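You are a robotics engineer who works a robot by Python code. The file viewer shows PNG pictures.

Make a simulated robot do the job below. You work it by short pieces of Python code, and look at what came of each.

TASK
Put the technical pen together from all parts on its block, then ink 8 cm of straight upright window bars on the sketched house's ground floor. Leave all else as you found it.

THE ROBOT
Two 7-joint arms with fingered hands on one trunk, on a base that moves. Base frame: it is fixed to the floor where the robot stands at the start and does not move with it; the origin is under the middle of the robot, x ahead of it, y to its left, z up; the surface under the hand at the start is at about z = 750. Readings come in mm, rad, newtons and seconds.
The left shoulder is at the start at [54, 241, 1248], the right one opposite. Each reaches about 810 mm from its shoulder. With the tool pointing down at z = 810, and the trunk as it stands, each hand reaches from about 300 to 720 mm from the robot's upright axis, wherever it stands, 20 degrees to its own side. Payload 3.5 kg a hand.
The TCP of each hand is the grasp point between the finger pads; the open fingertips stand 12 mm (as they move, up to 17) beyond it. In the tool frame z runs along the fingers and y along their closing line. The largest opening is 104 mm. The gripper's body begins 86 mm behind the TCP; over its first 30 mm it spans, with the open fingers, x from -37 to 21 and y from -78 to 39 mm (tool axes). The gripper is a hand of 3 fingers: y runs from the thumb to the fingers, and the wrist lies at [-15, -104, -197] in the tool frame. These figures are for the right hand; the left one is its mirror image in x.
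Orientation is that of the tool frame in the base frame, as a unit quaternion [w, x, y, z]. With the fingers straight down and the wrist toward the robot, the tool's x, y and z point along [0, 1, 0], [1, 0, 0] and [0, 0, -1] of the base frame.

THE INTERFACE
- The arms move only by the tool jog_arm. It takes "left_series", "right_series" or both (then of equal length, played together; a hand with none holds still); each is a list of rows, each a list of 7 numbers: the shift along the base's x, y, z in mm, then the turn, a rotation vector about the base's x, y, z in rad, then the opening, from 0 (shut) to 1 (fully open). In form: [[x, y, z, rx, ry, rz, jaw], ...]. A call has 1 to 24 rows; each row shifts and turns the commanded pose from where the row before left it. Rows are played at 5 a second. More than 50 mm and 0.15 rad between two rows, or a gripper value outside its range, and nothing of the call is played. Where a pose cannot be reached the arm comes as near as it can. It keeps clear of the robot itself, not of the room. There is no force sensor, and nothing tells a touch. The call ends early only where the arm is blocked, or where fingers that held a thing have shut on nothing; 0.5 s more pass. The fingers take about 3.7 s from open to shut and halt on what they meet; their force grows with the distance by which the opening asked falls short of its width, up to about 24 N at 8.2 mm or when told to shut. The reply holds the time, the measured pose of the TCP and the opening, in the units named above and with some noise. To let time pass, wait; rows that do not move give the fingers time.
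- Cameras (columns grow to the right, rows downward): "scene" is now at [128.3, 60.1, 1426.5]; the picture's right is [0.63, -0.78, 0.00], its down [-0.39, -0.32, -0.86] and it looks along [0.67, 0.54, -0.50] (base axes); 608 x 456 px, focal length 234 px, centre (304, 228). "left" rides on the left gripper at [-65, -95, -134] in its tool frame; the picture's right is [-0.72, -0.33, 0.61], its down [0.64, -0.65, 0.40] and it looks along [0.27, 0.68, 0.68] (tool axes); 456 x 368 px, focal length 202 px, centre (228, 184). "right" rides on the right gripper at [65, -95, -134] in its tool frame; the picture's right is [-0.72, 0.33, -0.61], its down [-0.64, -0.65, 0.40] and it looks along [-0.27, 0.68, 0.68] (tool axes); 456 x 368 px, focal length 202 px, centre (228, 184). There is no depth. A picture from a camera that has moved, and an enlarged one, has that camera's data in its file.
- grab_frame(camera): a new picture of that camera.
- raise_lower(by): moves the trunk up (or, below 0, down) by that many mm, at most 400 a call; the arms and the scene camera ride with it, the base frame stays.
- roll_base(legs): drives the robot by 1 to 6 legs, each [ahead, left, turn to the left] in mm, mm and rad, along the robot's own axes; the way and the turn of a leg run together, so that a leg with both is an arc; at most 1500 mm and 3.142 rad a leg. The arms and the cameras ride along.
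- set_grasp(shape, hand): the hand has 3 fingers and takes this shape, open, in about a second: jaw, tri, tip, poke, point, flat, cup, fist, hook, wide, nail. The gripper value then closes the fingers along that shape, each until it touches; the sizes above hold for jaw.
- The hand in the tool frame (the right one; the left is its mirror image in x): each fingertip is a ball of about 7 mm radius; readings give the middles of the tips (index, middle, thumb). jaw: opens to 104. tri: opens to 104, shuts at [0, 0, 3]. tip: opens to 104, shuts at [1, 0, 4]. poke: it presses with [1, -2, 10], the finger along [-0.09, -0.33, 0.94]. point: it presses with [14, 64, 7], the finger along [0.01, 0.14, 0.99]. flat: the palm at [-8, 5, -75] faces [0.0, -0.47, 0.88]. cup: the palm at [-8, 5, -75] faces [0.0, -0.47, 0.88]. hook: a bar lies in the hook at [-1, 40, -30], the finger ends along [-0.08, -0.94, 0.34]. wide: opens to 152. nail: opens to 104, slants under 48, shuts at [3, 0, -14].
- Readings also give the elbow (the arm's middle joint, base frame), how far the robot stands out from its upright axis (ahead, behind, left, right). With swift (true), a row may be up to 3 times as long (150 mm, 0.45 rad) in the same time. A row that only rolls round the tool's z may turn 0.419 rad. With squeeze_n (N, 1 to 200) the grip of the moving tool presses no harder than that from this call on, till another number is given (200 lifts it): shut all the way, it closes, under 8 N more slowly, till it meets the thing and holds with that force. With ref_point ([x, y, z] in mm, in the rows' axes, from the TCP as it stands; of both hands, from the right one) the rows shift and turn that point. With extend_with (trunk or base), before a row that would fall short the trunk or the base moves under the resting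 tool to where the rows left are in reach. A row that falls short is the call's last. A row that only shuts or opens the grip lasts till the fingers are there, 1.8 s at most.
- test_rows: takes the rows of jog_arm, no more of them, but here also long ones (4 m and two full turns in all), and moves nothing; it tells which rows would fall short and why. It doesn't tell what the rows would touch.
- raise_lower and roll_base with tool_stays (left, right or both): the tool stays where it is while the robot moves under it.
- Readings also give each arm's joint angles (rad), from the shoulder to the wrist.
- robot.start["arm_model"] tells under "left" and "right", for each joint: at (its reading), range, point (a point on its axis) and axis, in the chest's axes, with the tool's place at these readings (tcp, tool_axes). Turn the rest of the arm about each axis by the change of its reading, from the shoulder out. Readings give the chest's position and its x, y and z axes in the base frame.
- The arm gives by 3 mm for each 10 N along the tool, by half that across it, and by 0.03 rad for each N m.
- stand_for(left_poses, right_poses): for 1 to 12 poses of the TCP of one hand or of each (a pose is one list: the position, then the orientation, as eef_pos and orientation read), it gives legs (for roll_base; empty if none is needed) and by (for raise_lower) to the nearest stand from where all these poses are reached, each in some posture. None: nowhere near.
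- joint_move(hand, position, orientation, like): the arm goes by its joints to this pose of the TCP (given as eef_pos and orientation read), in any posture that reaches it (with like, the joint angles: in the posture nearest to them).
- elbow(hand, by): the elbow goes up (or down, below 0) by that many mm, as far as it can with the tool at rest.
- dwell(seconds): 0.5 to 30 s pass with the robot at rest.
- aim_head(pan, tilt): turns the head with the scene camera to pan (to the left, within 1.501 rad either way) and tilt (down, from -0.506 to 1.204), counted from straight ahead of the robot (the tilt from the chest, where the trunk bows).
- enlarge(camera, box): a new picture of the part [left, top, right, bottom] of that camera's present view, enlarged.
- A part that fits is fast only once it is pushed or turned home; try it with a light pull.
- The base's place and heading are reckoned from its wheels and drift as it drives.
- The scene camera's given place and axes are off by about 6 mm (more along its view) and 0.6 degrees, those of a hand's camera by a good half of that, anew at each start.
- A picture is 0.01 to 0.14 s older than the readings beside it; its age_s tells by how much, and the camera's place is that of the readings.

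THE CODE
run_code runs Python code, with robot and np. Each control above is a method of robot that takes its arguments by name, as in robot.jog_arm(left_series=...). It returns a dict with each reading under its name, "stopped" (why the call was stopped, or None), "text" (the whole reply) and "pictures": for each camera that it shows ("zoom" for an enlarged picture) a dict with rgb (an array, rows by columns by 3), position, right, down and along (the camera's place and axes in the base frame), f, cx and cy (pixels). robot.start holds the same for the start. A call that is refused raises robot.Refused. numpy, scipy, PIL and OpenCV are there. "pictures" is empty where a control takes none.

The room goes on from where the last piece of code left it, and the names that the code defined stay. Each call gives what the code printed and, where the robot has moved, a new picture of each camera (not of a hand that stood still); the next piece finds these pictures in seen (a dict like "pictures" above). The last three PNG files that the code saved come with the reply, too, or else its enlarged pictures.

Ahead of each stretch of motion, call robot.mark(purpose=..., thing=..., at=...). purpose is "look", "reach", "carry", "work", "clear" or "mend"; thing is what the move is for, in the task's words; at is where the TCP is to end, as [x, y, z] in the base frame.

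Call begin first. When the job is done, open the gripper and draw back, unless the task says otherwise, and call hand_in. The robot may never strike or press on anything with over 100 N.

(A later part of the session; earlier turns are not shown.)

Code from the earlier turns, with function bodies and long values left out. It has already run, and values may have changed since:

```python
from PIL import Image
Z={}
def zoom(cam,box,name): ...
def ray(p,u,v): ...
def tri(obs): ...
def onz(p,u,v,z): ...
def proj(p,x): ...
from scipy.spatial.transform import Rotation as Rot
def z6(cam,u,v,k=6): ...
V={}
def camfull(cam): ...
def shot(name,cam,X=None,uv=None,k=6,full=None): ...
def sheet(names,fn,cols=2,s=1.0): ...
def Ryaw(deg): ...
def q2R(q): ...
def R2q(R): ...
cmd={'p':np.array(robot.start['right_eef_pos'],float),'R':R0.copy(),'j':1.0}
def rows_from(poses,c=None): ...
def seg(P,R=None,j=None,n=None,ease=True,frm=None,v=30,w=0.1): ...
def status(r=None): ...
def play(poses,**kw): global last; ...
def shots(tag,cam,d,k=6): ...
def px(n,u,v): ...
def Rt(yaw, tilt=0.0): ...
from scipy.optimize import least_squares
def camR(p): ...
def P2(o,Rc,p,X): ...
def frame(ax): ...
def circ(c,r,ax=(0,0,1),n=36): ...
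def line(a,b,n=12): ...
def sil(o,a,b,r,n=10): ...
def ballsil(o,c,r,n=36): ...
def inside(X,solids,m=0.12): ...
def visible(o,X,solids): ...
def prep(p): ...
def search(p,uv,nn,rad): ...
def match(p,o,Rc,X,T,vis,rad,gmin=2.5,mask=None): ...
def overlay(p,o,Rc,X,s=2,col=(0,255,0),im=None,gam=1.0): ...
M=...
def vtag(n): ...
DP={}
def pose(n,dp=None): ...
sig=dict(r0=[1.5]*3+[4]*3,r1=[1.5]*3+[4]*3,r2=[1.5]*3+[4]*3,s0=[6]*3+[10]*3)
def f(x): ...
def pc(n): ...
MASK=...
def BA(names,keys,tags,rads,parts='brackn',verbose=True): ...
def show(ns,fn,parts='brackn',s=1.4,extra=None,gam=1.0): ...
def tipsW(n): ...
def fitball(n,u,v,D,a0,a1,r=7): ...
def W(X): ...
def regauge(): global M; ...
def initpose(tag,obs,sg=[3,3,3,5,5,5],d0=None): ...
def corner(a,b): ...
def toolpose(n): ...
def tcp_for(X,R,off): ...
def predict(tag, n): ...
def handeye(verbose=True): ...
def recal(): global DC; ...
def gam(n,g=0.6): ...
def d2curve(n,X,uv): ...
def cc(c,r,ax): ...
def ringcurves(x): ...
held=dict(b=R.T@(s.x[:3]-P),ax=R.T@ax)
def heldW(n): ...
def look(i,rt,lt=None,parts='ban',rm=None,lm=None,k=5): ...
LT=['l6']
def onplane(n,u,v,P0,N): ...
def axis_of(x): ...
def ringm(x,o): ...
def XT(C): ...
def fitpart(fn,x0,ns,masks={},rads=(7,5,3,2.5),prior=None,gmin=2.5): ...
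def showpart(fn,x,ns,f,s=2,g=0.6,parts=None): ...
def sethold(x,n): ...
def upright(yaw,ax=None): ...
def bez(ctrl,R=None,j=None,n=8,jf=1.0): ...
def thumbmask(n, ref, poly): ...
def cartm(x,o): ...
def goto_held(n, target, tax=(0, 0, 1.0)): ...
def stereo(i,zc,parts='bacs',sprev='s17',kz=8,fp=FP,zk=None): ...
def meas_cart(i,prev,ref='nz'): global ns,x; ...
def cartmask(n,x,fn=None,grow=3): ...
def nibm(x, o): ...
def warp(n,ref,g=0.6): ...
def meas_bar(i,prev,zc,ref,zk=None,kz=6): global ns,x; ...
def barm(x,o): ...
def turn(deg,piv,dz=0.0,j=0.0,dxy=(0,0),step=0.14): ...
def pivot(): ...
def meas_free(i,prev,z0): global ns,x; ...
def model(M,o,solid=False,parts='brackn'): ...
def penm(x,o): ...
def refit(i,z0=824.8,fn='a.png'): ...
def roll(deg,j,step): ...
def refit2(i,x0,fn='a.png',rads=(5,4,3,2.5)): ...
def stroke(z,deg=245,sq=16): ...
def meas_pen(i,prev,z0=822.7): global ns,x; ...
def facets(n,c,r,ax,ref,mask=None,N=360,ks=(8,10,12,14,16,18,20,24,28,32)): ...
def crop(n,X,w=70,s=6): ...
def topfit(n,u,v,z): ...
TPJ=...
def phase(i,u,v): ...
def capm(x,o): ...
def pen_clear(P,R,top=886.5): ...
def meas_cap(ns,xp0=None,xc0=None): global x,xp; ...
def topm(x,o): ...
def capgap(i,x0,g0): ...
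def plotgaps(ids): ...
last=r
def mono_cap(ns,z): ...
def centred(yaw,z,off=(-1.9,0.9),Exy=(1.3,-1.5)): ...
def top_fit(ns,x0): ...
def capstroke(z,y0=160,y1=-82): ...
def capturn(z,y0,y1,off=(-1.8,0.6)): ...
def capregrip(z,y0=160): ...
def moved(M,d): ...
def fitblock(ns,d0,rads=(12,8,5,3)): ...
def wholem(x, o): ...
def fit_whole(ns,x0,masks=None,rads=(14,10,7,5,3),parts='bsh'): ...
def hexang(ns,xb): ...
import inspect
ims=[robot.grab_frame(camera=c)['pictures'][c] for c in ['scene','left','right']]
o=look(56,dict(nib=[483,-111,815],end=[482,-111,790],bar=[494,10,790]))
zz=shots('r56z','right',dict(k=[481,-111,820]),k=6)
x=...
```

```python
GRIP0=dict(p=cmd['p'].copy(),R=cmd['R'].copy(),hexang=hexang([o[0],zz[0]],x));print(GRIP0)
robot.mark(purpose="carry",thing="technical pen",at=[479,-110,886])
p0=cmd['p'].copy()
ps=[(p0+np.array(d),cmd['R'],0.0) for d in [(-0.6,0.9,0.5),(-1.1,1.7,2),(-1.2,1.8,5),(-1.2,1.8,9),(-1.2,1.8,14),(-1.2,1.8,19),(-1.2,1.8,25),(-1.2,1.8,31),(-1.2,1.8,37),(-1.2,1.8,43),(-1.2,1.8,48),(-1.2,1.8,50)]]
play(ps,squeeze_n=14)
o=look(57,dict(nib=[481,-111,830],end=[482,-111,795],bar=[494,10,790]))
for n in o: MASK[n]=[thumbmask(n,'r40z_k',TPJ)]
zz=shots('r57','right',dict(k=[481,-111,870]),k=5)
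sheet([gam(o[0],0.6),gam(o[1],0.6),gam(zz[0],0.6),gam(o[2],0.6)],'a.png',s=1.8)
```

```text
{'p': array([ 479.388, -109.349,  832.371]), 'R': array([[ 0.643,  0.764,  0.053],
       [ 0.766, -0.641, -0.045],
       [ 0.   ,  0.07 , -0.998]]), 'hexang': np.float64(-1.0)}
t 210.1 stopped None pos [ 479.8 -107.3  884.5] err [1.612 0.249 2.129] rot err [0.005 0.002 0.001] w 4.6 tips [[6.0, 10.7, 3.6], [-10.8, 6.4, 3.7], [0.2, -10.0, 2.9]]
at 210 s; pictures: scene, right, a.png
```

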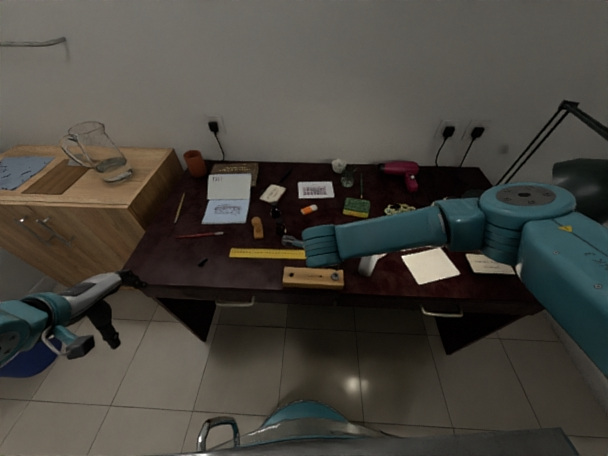

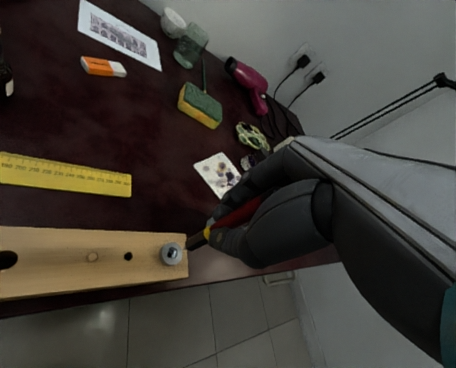

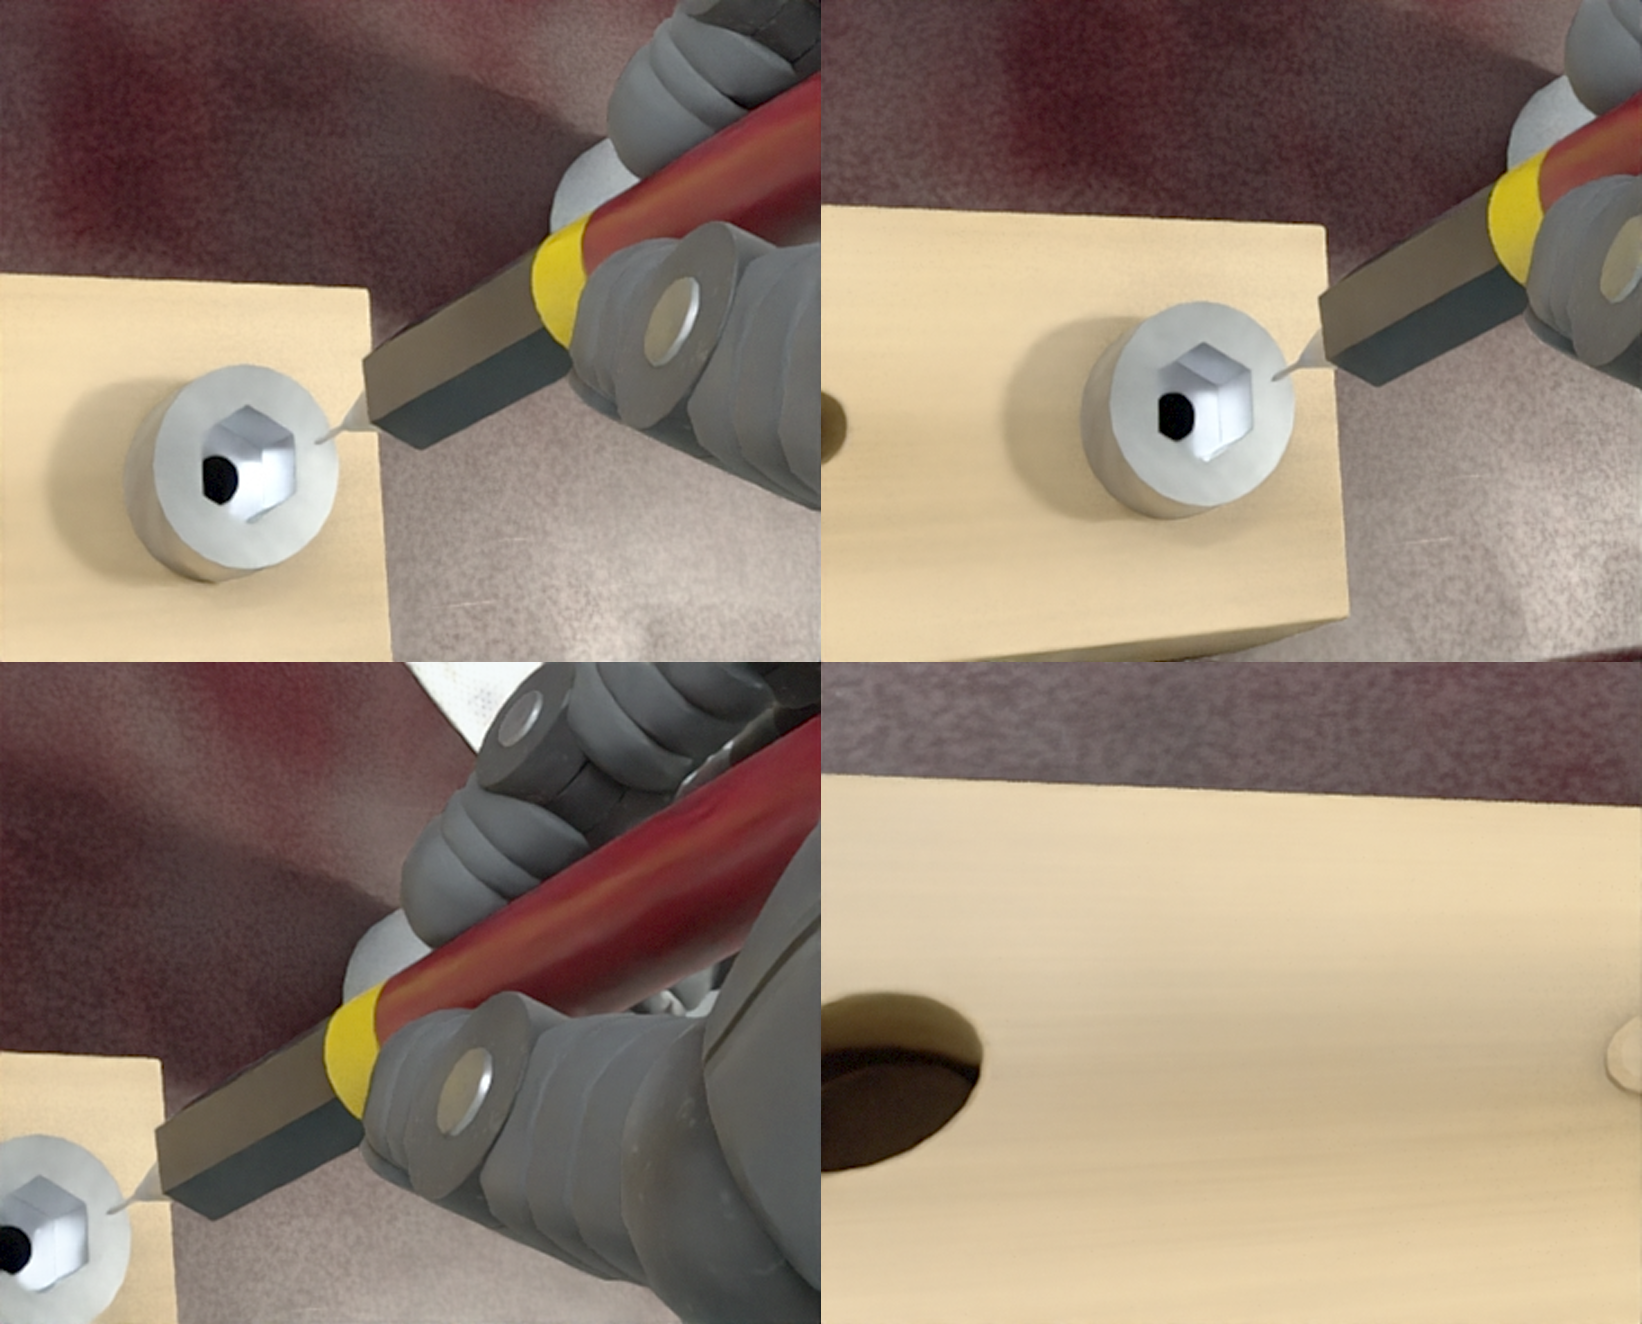

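```python
BA(o,[],['r57'],[9,6,4,2.5],parts='bsh',verbose=False)
P,R=toolpose(o[0]);print(P,P-cmd['p'])
zz2=shots('r57','right',dict(tip=[479.5,-109,822]),k=14)
x=fitpart(wholem,heldW(o[0]),[o[0],zz[0]],{n:[thumbmask(n,'r40z_k',TPJ)] for n in [o[0],zz[0]]},rads=(14,10,7,5,3),prior=[1.5,1.5,.3,.05,.05],gmin=1)
sethold(x,o[0]);showpart(wholem,x,[o[0],zz[0]],'a.png',s=2,parts='bsh')
sheet([zz2[0]],'b.png',cols=1,s=3)
for n in o+zz+zz2: print(n,V[n]['position'])
```

```text
[ 479.619 -108.927  884.941] [ 1.431 -1.379  2.57 ]
fit [ 480.774 -110.452  871.704    0.032   -0.004] sd [0.043 0.112 0.145 0.002 0.005] n 136 med 0.25
held {'b': array([-0.467,  0.949, 13.333]), 'ax': array([ 0.02 ,  0.096, -0.995])} E [ 1.431 -1.379  2.57 ]
r57_nib [ 441.3    7.5 1013.2]
r57_end [ 441.3    7.5 1013.2]
r57_bar [ 441.3    7.5 1013.2]
r57_k [ 441.3    7.5 1013.2]
r57_tip [ 441.3    7.5 1013.2]
at 210 s; pictures: a.png, b.png
```

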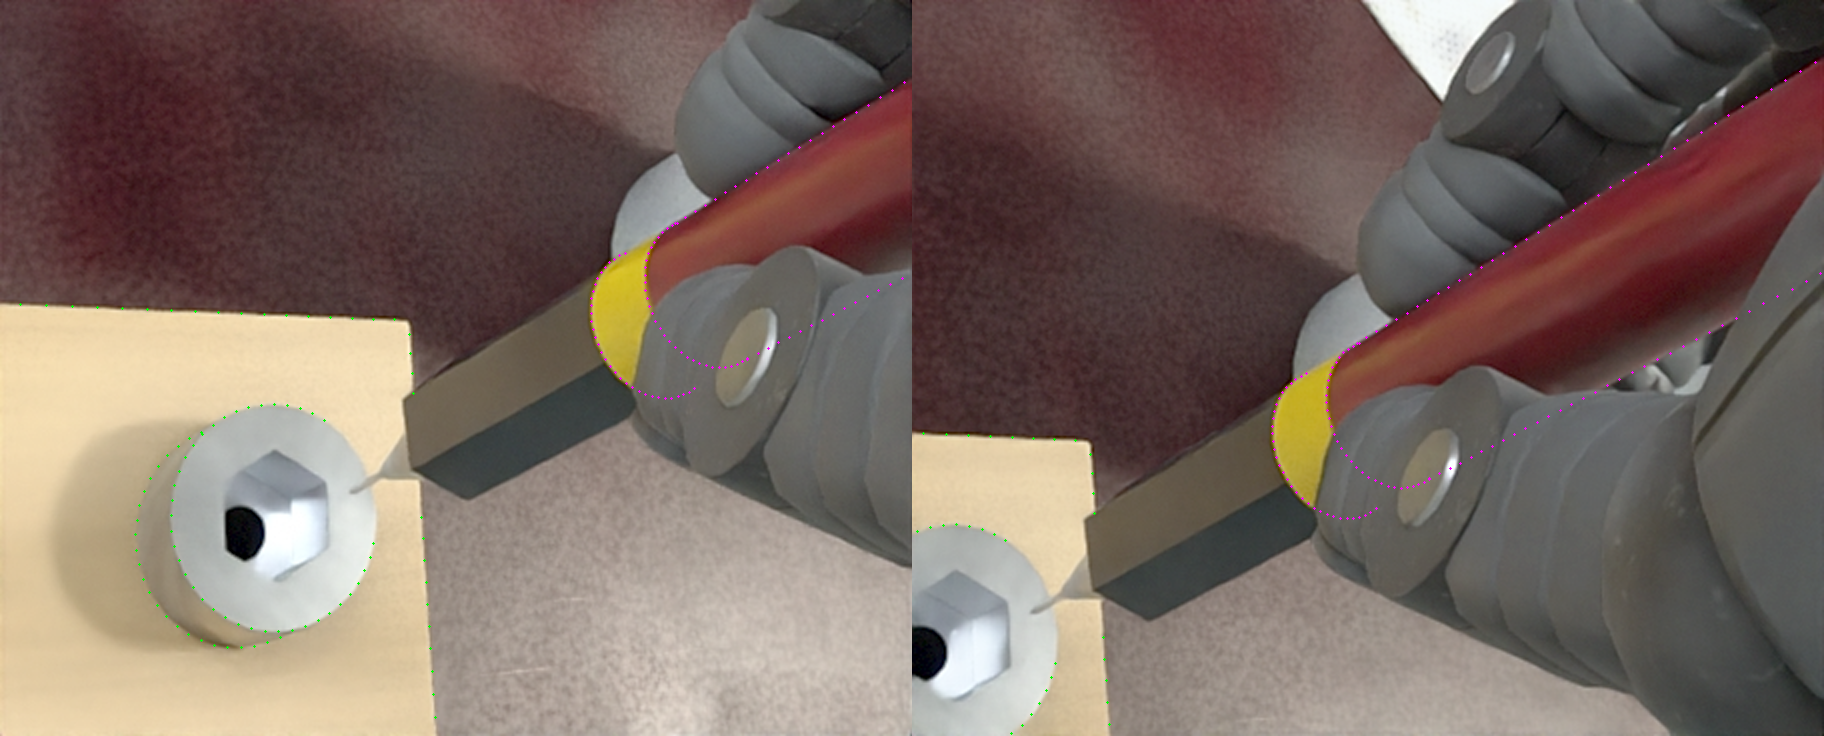

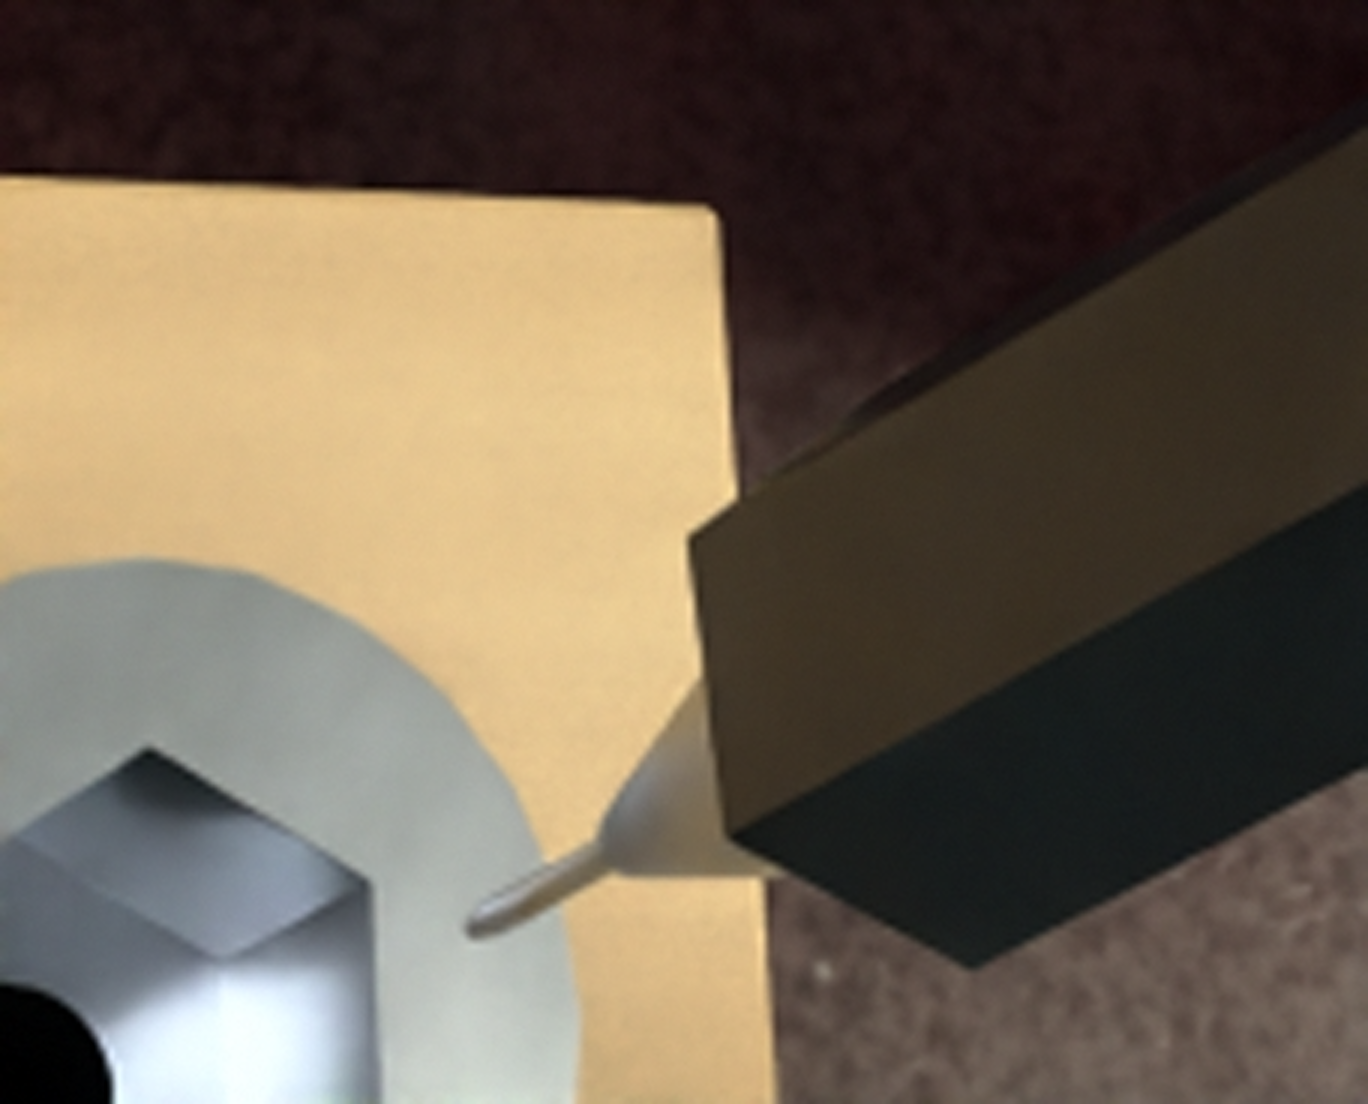

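```python
n='r57_tip';oc,Rc=pose(n)
obs=np.array([[690,540],[729,836],[974,970],[477,928]])/3.
def penpts(x,hL,tL,ang):
    a=axis_of(x);u,w,_=frame(a)
    H=[x[:3]-hL*a+M['hR']*(u*np.cos(ang+i*np.pi/3)+w*np.sin(ang+i*np.pi/3)) for i in range(6)]
    return np.array(H+[x[:3]-tL*a])
q=P2(oc,Rc,V[n],penpts(x,42,60,M['ha']));print(q*3)
idx=[int(np.argmin(np.linalg.norm(q[:6]-ob,axis=1))) for ob in obs[:3]]+[6];print(idx)
def f(y):
    xx=x.copy();xx[3:5]+=y[3:5]
    return np.r_[(P2(oc,Rc,V[n],penpts(xx,*y[:3])[idx])-obs).ravel(),y[3:5]/0.004]
s=least_squares(f,[42,60,M['ha'],0,0]);print(s.x,s.fun)
xx=x.copy();xx[3:5]+=s.x[3:5];TIPW=penpts(xx,*s.x[:3])[6];print('tip',TIPW,'tool',R.T@(TIPW-P))
print(robot.start['arm_model']['right'])
```

```text
[[ 898.743  398.007]
 [ 687.488  539.165]
 [ 711.988  840.175]
 [ 954.36   988.903]
 [1159.788  834.863]
 [1128.939  544.893]
 [ 551.905  901.589]]
[1, 2, 3, 6]
[41.503 63.625 -0.057 -0.006 -0.001] [-0.037 -1.082 -0.229  0.79   0.539  0.92  -0.032 -0.057 -1.397 -0.212]
tip [ 479.094 -110.135  808.102] tool [-1.493 -4.917 76.679]
{'at': [0.87895, 0.19687, -0.69307, 1.63328, 0.23946, -1.61356, 0.69167], 'range': [[-1.15192, 2.96706], [-0.40143, 2.56563], [-2.56563, 2.56563], [0.03491, 2.51327], [-2.86234, 2.86234], [-2.00713, 2.00713], [-3.00197, 3.00197]], 'point': [[20.0, -173.5, 0.0], [20.0, -240.5, 0.0], [88.3, -258.2, -56.6], [264.6, -281.5, -174.0], [335.3, -229.2, -141.9], [437.3, -108.5, -37.7], [474.4, -108.5, -78.3]], 'axis': [[0.0, -1.0, 0.0], [-0.638, 0.0, -0.77], [0.7552, -0.1956, -0.6257], [0.2918, -0.7544, 0.588], [0.5388, 0.6376, 0.5506], [0.4709, -0.7699, 0.4307], [0.6749, 0.0, -0.7379]], 'slides': [False, False, False, False, False, False, False], 'tcp': [560.0, -93.4, -224.2], 'tool_axes': [[-0.0003, 1.0, -0.0003],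 [0.9955, 0.0003, 0.0949], [0.0949, -0.0003, -0.9955]]}
at 210 s; pictures: none, as the robot has not moved
```

```python
PEN=dict(hL=41.5,tL=63.6);held['ax']=R.T@axis_of(xx);held['tip']=R.T@(TIPW-P);HELD57={k:v.copy() for k,v in held.items()};LIFT57=dict(p=cmd['p'].copy(),R=cmd['R'].copy(),P=P.copy(),Rt=R.copy(),hexang=s.x[2])
so=shots('s57','scene',dict(sk=[805,268,759],st=[690,120,780],hd=[430,190,700],blk=[488,-45,780]),k=6);DP['s57']=DP['s54'].copy()
lo=shots('l57','left',dict(sk=[805,268,759],st=[690,120,780]),k=5);DP['l57']=DP[LT[0]].copy()
print(pose(so[0])[0],DP['s57'],DP['l57'])
print('knob',[proj(pc(n),[680,130,820]) for n in (so[1],lo[1])])
sheet(so+lo,'a.png',cols=3)
def quat(R): q=Rot.from_matrix(R).as_quat();return [float(q[3]),float(q[0]),float(q[1]),float(q[2])]
print(robot.stand_for(right_poses=[[815,y,836]+quat(Rt(0,-6)) for y in (215,320)])['text'])
th=np.radians(30);Vm=lambda t:np.array([[np.sin(t),-(1-np.cos(t))],[1-np.cos(t),np.sin(t)]])/t
al=np.linalg.solve(Vm(th),[180,152]);print(al)
for s_ in np.linspace(0.1,1,10):
    t=th*s_;b=Vm(t)@al*s_;Q=np.array([[np.cos(t),-np.sin(t)],[np.sin(t),np.cos(t)]]);print(b.round(),'tip',(b+Q@[479,-110]).round(),'left',(b+Q@[335,342]).round(),'elbow',(b+Q@np.array(last['right_elbow'][:2])).round())
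```

```text
[ 134.455   -5.204 1402.516] [-1.645 -1.004  4.816  5.238 -1.739  6.864] [ 0.624 -0.544 -7.58   3.126 -3.901 -0.909]
knob [array([289.038, 199.592]), array([183.222, 127.048])]
legs: [[300.0, 300.0, 0.0]]
by: -100.0
[215.662 101.387]
[21. 11.] tip [505. -74.] left [338. 370.] elbow [ 374. -280.]
[42. 22.] tip [530. -37.] left [339. 398.] elbow [ 410. -249.]
[62. 35.] tip [552.   2.] left [339. 426.] elbow [ 443. -217.]
[81. 49.] tip [573.  41.] left [338. 453.] elbow [ 476. -183.]
[100.  64.] tip [591.  82.] left [335. 481.] elbow [ 506. -147.]
[118.  80.] tip [607. 123.] left [331. 509.] elbow [ 534. -109.]
[135.  97.] tip [621. 166.] left [325. 536.] elbow [560. -71.]
[151. 114.] tip [633. 209.] left [318. 563.] elbow [584. -30.]
[166. 133.] tip [643. 252.] left [309. 590.] elbow [607.  11.]
[180. 152.] tip [650. 296.] left [299. 616.] elbow [626.  53.]
at 210 s; pictures: scene, a.png
```

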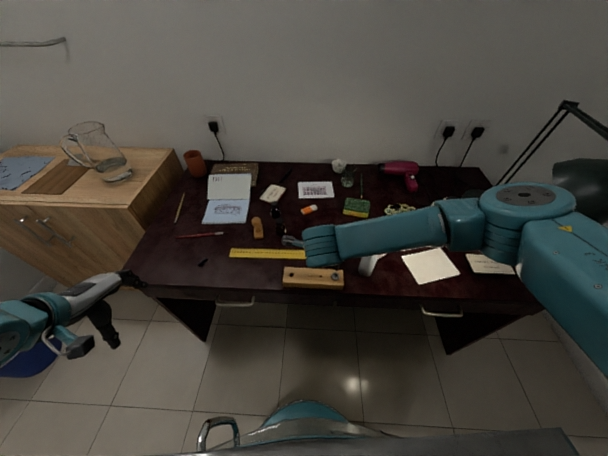

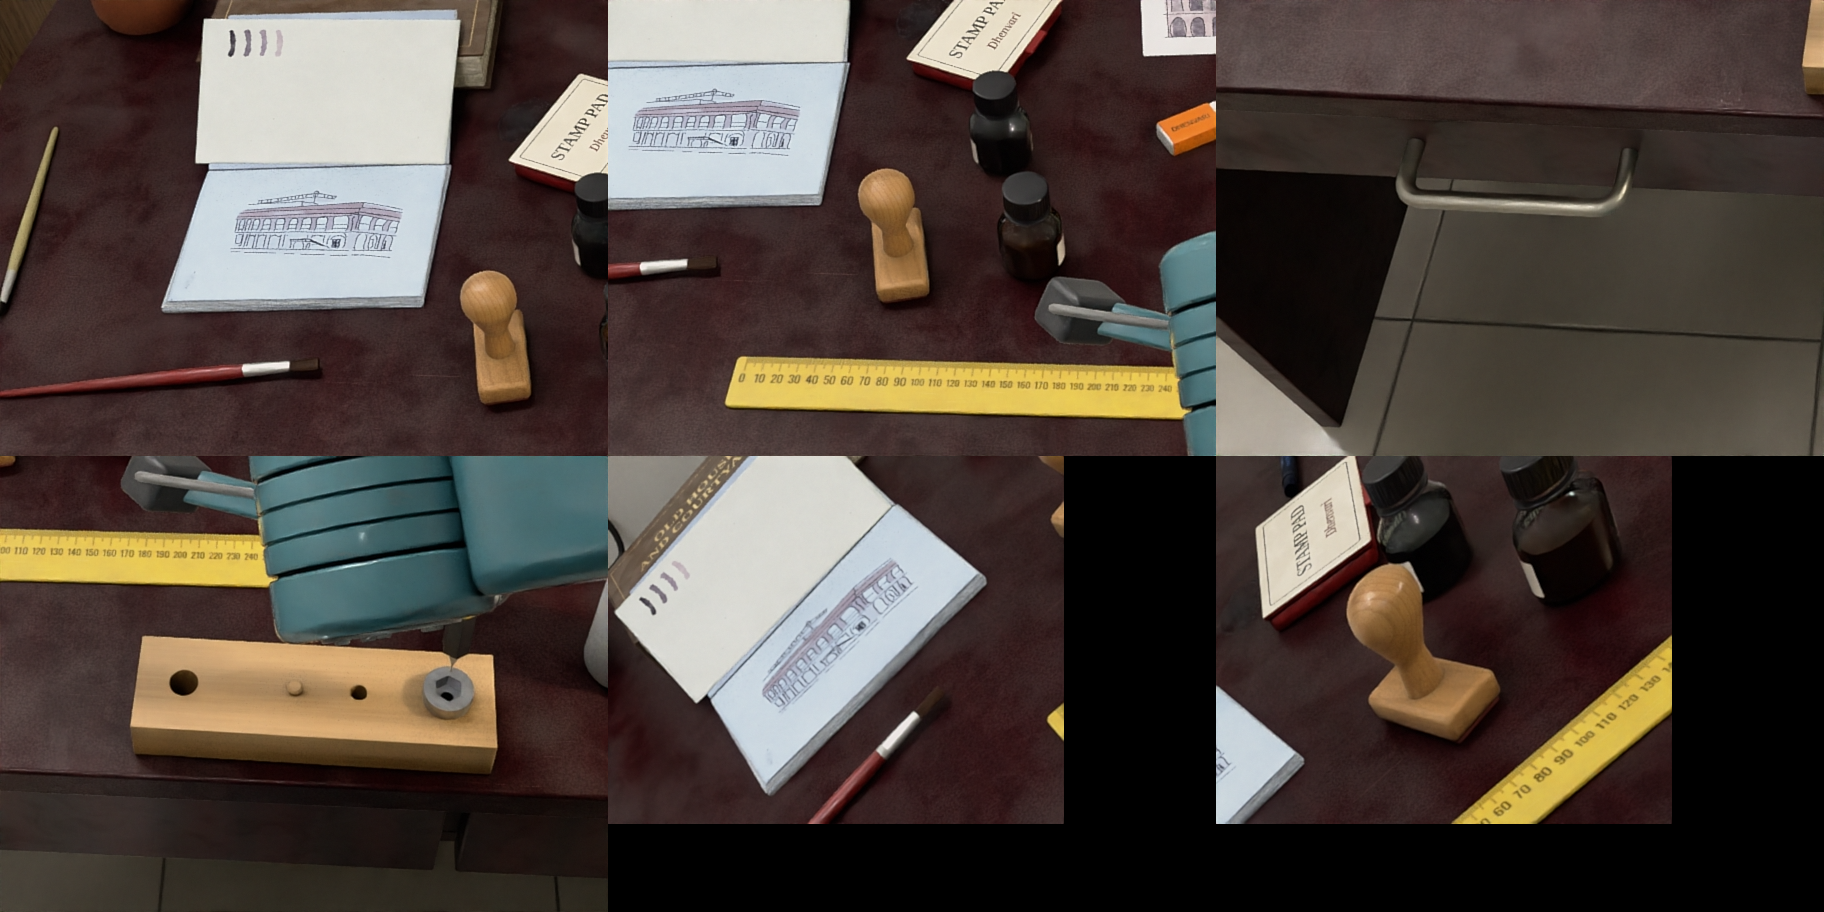

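```python
sig['s57']=[8,8,8,10,10,10]
st=shots('s57','scene',dict(tip=[480,-110,800]),k=18)
BA(['s57_blk'],[],['s57'],[9,6,4,2.5],parts='bsh',verbose=False);print(DP['s57'])
print(proj(pc(st[0]),TIPW))
oo,RR=pose(st[0]);X,T,S2=model(M,oo,True,'bsh')
im=overlay(V[st[0]],oo,RR,np.vstack([X,penpts(xx,*s.x[:3])]),s=3,gam=0.6);Image.fromarray(im).save('a.png')
print('knob',tri([(pc('s57_st'),886-608,196),(pc('l57_st'),1384-1216,606-456)]))
full=camfull('scene')
for z in (750,800,850,900): print(z,onz(full,130,205,z),onz(full,0,198,z))
print('panel foot',onz(pc('s57_hd'),1337-1216,427,0),'handle',onz(pc('s57_hd'),1520-1216,207,690),onz(pc('s57_hd'),1520-1216,207,660))
print('corners',tri([(pc('s57_sk'),425,296),(pc('l57_sk'),985-608,576-456)]),tri([(pc('s57_sk'),451,166),(pc('l57_sk'),897-608,505-456)]),tri([(pc('s57_sk'),168,301),(pc('l57_sk'),767-608,782-456)]),tri([(pc('s57_sk'),337,243),(pc('l57_sk'),860-608,625-456)]))
```

```text
[ 1.158 -2.104  6.423  6.64   2.645  7.647]
[344.189 220.79 ]
knob (array([687.946, 137.627, 813.594]), [0.63, 0.63])
750 [862.575 661.284 750.   ] [ 933.662 1219.113  750.   ]
800 [806.494 609.911 800.   ] [ 872.093 1124.678  800.   ]
850 [750.413 558.538 850.   ] [ 810.524 1030.243  850.   ]
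900 [694.332 507.166 900.   ] [748.955 935.807 900.   ]
panel foot [539.778 540.59    0.   ] handle [446.345 200.851 690.   ] [459.33  209.553 660.   ]
corners (array([746.373, 191.36 , 753.52 ]), [1.87, 1.87]) (array([867.463, 188.45 , 755.587]), [0.56, 0.56]) (array([744.59 , 349.724, 760.413]), [1.18, 1.18]) (array([792.497, 253.422, 759.322]), [0.48, 0.48])
at 210 s; pictures: a.png
```

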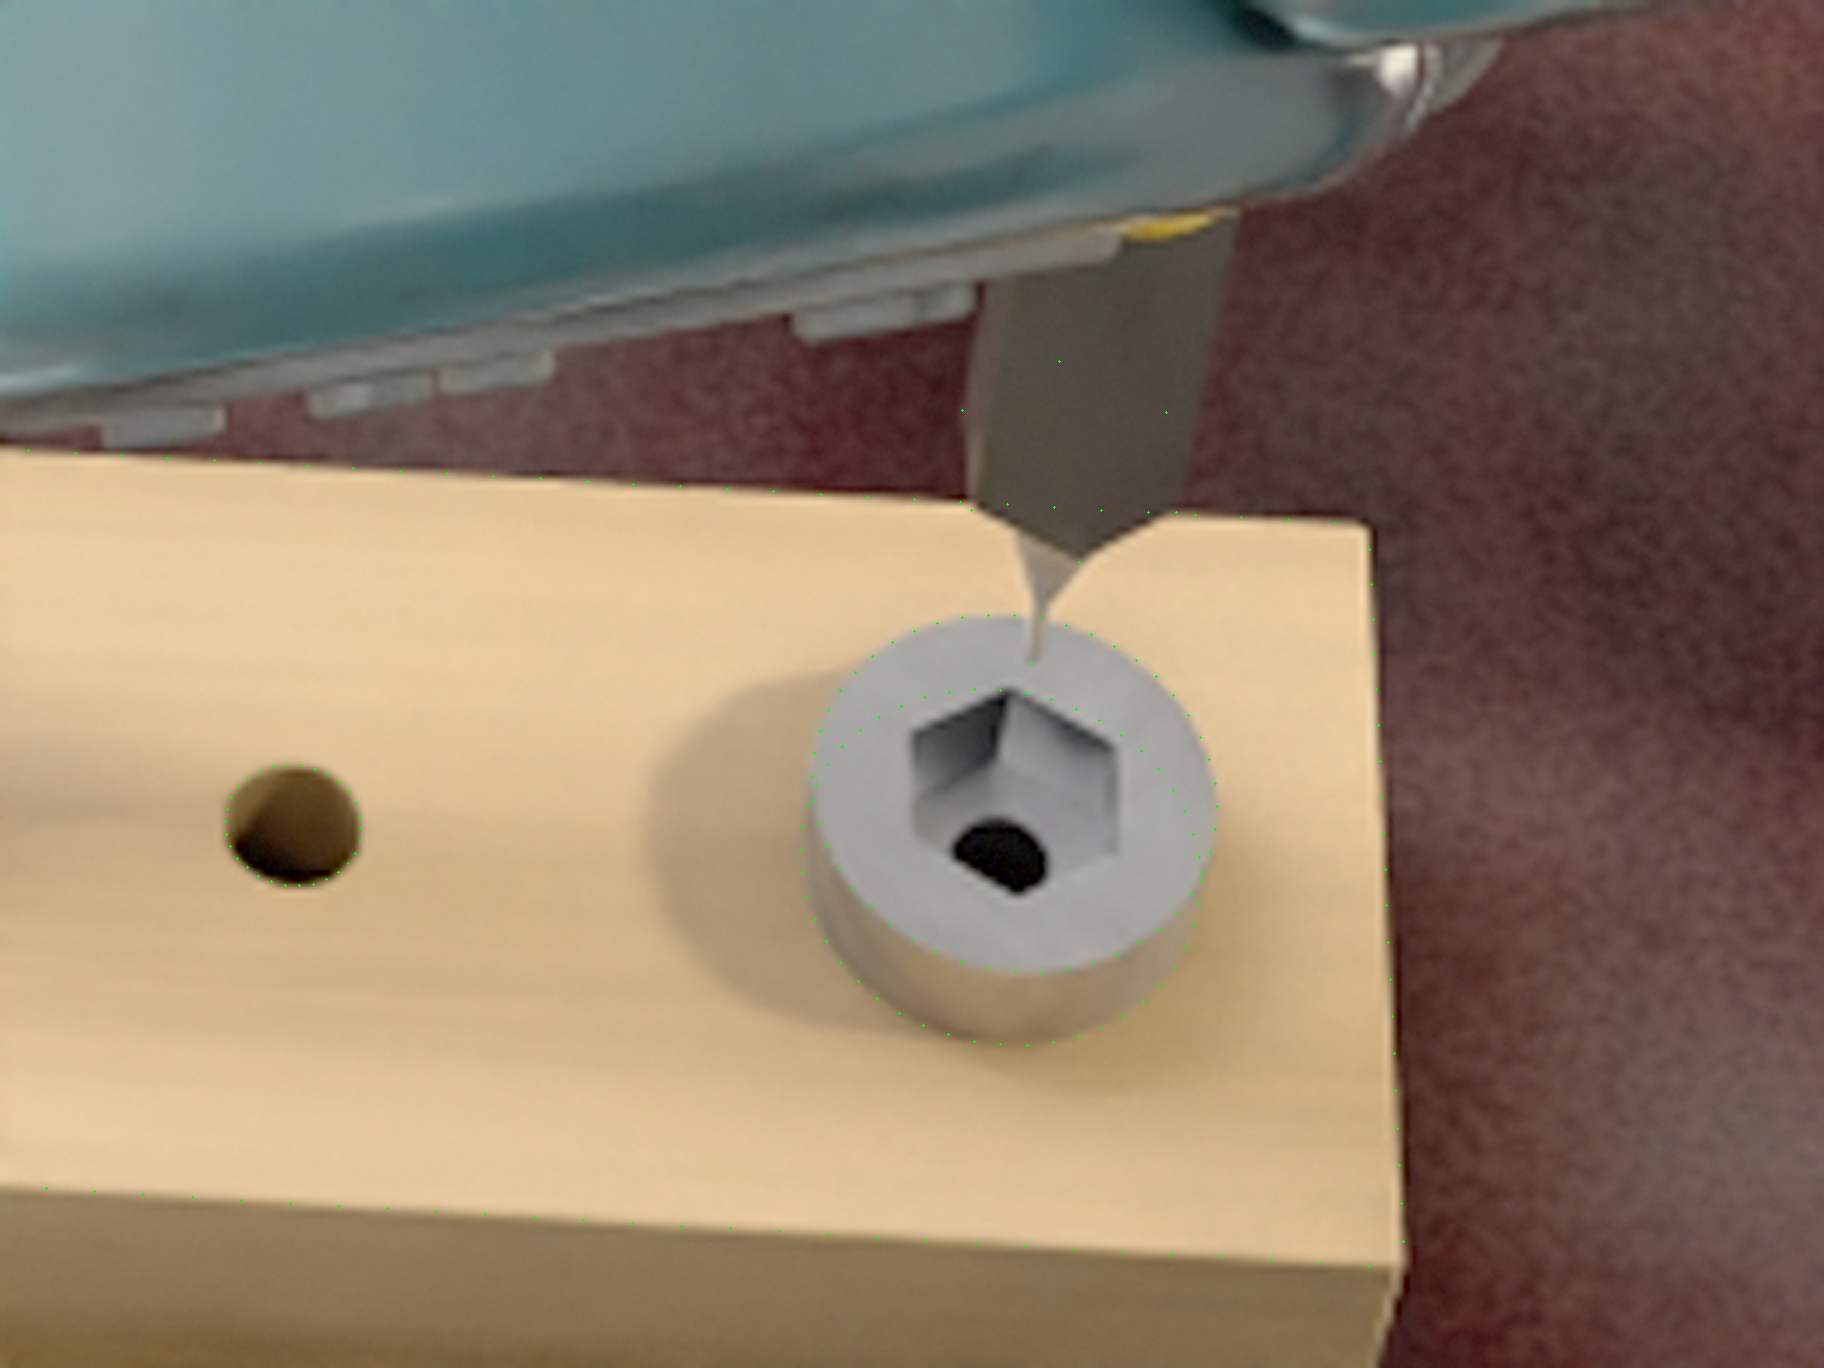

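```python
TIPW,e_=tri([(pc('r57_tip'),477/3,928/3),(pc('s57_tip'),1032/3,655/3)]);print(TIPW,e_)
held['tip']=R.T@(TIPW-P);held['ax']=(held['b']-held['tip'])/np.linalg.norm(held['b']-held['tip']);PEN['tL']=np.linalg.norm(held['b']-held['tip']);print(held,PEN);HELD57={k:v.copy() for k,v in held.items()}
def Rpen(yaw,lean):
    # tool orientation that leans the pen's top by lean (deg) toward azimuth yaw, tool y in that plane
    a=held['ax'];y=np.array([0,1.,0]);y-=a*(a@y);y/=np.linalg.norm(y)
    c,s_=np.cos(np.radians(yaw)),np.sin(np.radians(yaw));l=np.radians(lean)
    A=np.array([c*np.sin(l),s_*np.sin(l),np.cos(l)]);Y=np.array([c*np.cos(l),s_*np.cos(l),-np.sin(l)])
    return np.c_[np.cross(Y,A),Y,A]@np.c_[np.cross(y,a),y,a].T
HD=22.
Rc_=Rpen(-HD,11);print(Rc_)
tgt=np.array([470,-122,850.])-Rc_@held['tip'];print(tgt)
robot.mark(purpose="carry",thing="technical pen",at=[735,250,926])
play(bez([cmd['p']+[0,0,25],tgt],R=Rc_,j=0.0,n=6),squeeze_n=14)
th=np.radians(HD);al=np.linalg.solve(Vm(th),[240,187]);LEG=[float(al[0]),float(al[1]),float(th)];print(LEG)
PRE=dict(p=cmd['p'].copy(),R=cmd['R'].copy(),base=list(last['robot x, y, heading']))
last=robot.roll_base(legs=[LEG]);print(last['text'])
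```

```text
[ 479.106 -109.944  808.701] [0.17, 0.17]
{'b': array([-0.467,  0.949, 13.333]), 'ax': array([ 0.014,  0.094, -0.995]), 'tip': array([-1.337, -4.988, 76.073])} {'hL': 41.5, 'tL': np.float64(63.02677752046034)}
[[ 0.376  0.923 -0.085]
 [ 0.927 -0.373  0.049]
 [ 0.014 -0.097 -0.995]]
[ 481.586 -126.377  925.236]
t 211.8 stopped None pos [ 482.3 -126.1  928.9] err [0.714 0.277 3.664] rot err [ 0.002 -0.005  0.004] w 4.6 tips [[6.0, 10.7, 3.6], [-10.8, 6.4, 3.7], [0.2, -10.0, 2.9]]
[272.94545488452354, 138.62011614725404, 0.3839724354387525]
time: 214.2
left_eef_pos: [423.9, 629.0, 943.4]
left_orientation: [0.0, 0.555, 0.832, 0.0]
left_grip_width: 103.6
left_shape: jaw
left_fingertips: [[-6.0, 58.2, 3.1], [11.1, 59.6, 4.4], [-1.0, -59.8, 2.0]]
left_joint angles: [-0.363, 0.791, 0.323, 2.505, 0.641, -1.382, 0.463]
left_elbow: [59.7, 605.7, 1051.5]
right_eef_pos: [739.2, 253.7, 929.2]
right_orientation: [-0.039, 0.703, 0.71, -0.027]
right_grip_width: 5.3
right_shape: jaw
right_fingertips: [[6.1, 10.0, 2.7], [-10.8, 6.4, 3.7], [0.2, -10.0, 2.9]]
right_joint angles: [1.527, 0.545, -1.784, 1.908, 0.815, -1.473, 1.88]
right_elbow: [686.5, -34.9, 1203.8]
trunk travel left (down, up): [-344.0, 410.0]
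robot x, y, heading: [247.0, 182.2, 0.391]
stands out: [531.0, 240.0, 538.0, 436.0]
chest position: [276.5, 198.2, 1249.8]
chest axes: [[0.9199, 0.3805, -0.0953], [-0.3822, 0.9241, -0.0002], [0.088, 0.0366, 0.9955]]
head pan, tilt: [-0.051, 0.852]
at 214 s; pictures: scene, right, left
```

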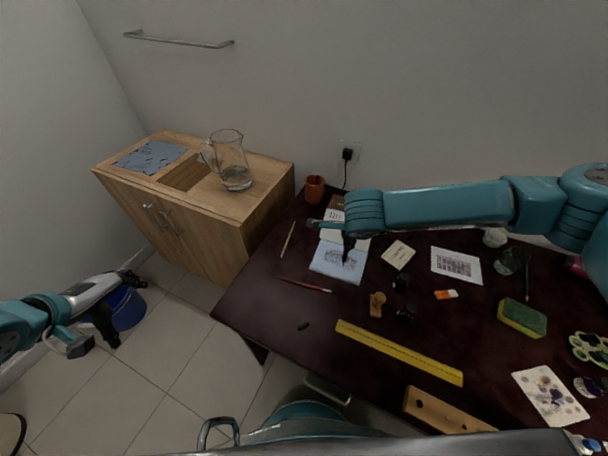

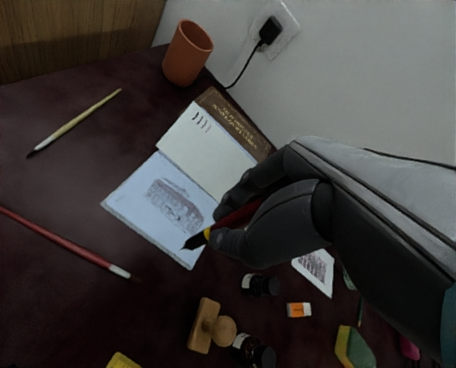

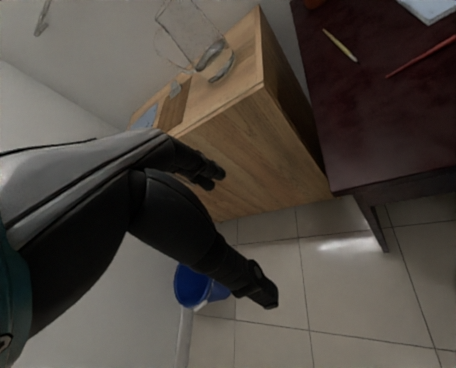

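```python
b0=np.array(PRE['base']);b1=np.array(last['robot x, y, heading'])
Qb=Rot.from_rotvec([0,0,np.arctan2(last['chest axes'][0][1],last['chest axes'][0][0])]).as_matrix();print(np.arctan2(last['chest axes'][0][1],last['chest axes'][0][0]))
cmd['R']=Qb@PRE['R'];cmd['p']=np.array(last['right_eef_pos'])-Qb@np.array([0.7,0.3,3.7]);print(cmd);status()
ro=shots('r58','right',dict(all=[805,268,759]),k=3.2)+shots('r58','right',dict(L=[798,298,759],Mi=[798,268,759],R=[798,235,759]),k=6)
tipw=np.array(last['right_eef_pos'])+cmd['R']@held['tip']
ro+=shots('r58','right',dict(tip=tipw+[0,0,8]),k=14)
so=shots('s58','scene',dict(sk=[805,268,759],blk=[488,-45,780]),k=6)+shots('s58','scene',dict(z=[800,268,759]),k=12)
sheet(ro,'a.png',cols=3,s=1.4);sheet(so,'b.png',cols=2,s=1.5)
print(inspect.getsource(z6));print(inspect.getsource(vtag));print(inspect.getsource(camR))
```

```text
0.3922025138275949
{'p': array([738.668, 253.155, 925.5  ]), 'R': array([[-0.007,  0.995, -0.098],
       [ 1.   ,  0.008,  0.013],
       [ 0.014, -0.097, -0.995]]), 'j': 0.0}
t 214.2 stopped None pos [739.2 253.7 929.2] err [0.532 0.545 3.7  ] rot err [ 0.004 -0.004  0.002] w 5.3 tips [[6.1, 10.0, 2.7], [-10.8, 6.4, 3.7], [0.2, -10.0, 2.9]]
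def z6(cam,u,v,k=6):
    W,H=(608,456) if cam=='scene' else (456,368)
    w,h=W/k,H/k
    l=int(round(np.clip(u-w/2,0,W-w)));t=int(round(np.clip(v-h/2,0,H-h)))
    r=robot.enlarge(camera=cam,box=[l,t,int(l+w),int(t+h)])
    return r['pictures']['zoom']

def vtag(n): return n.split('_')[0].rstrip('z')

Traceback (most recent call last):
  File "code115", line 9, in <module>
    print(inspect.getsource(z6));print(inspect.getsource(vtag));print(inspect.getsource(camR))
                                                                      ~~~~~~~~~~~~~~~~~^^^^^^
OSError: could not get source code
at 214 s; pictures: a.png, b.png
```

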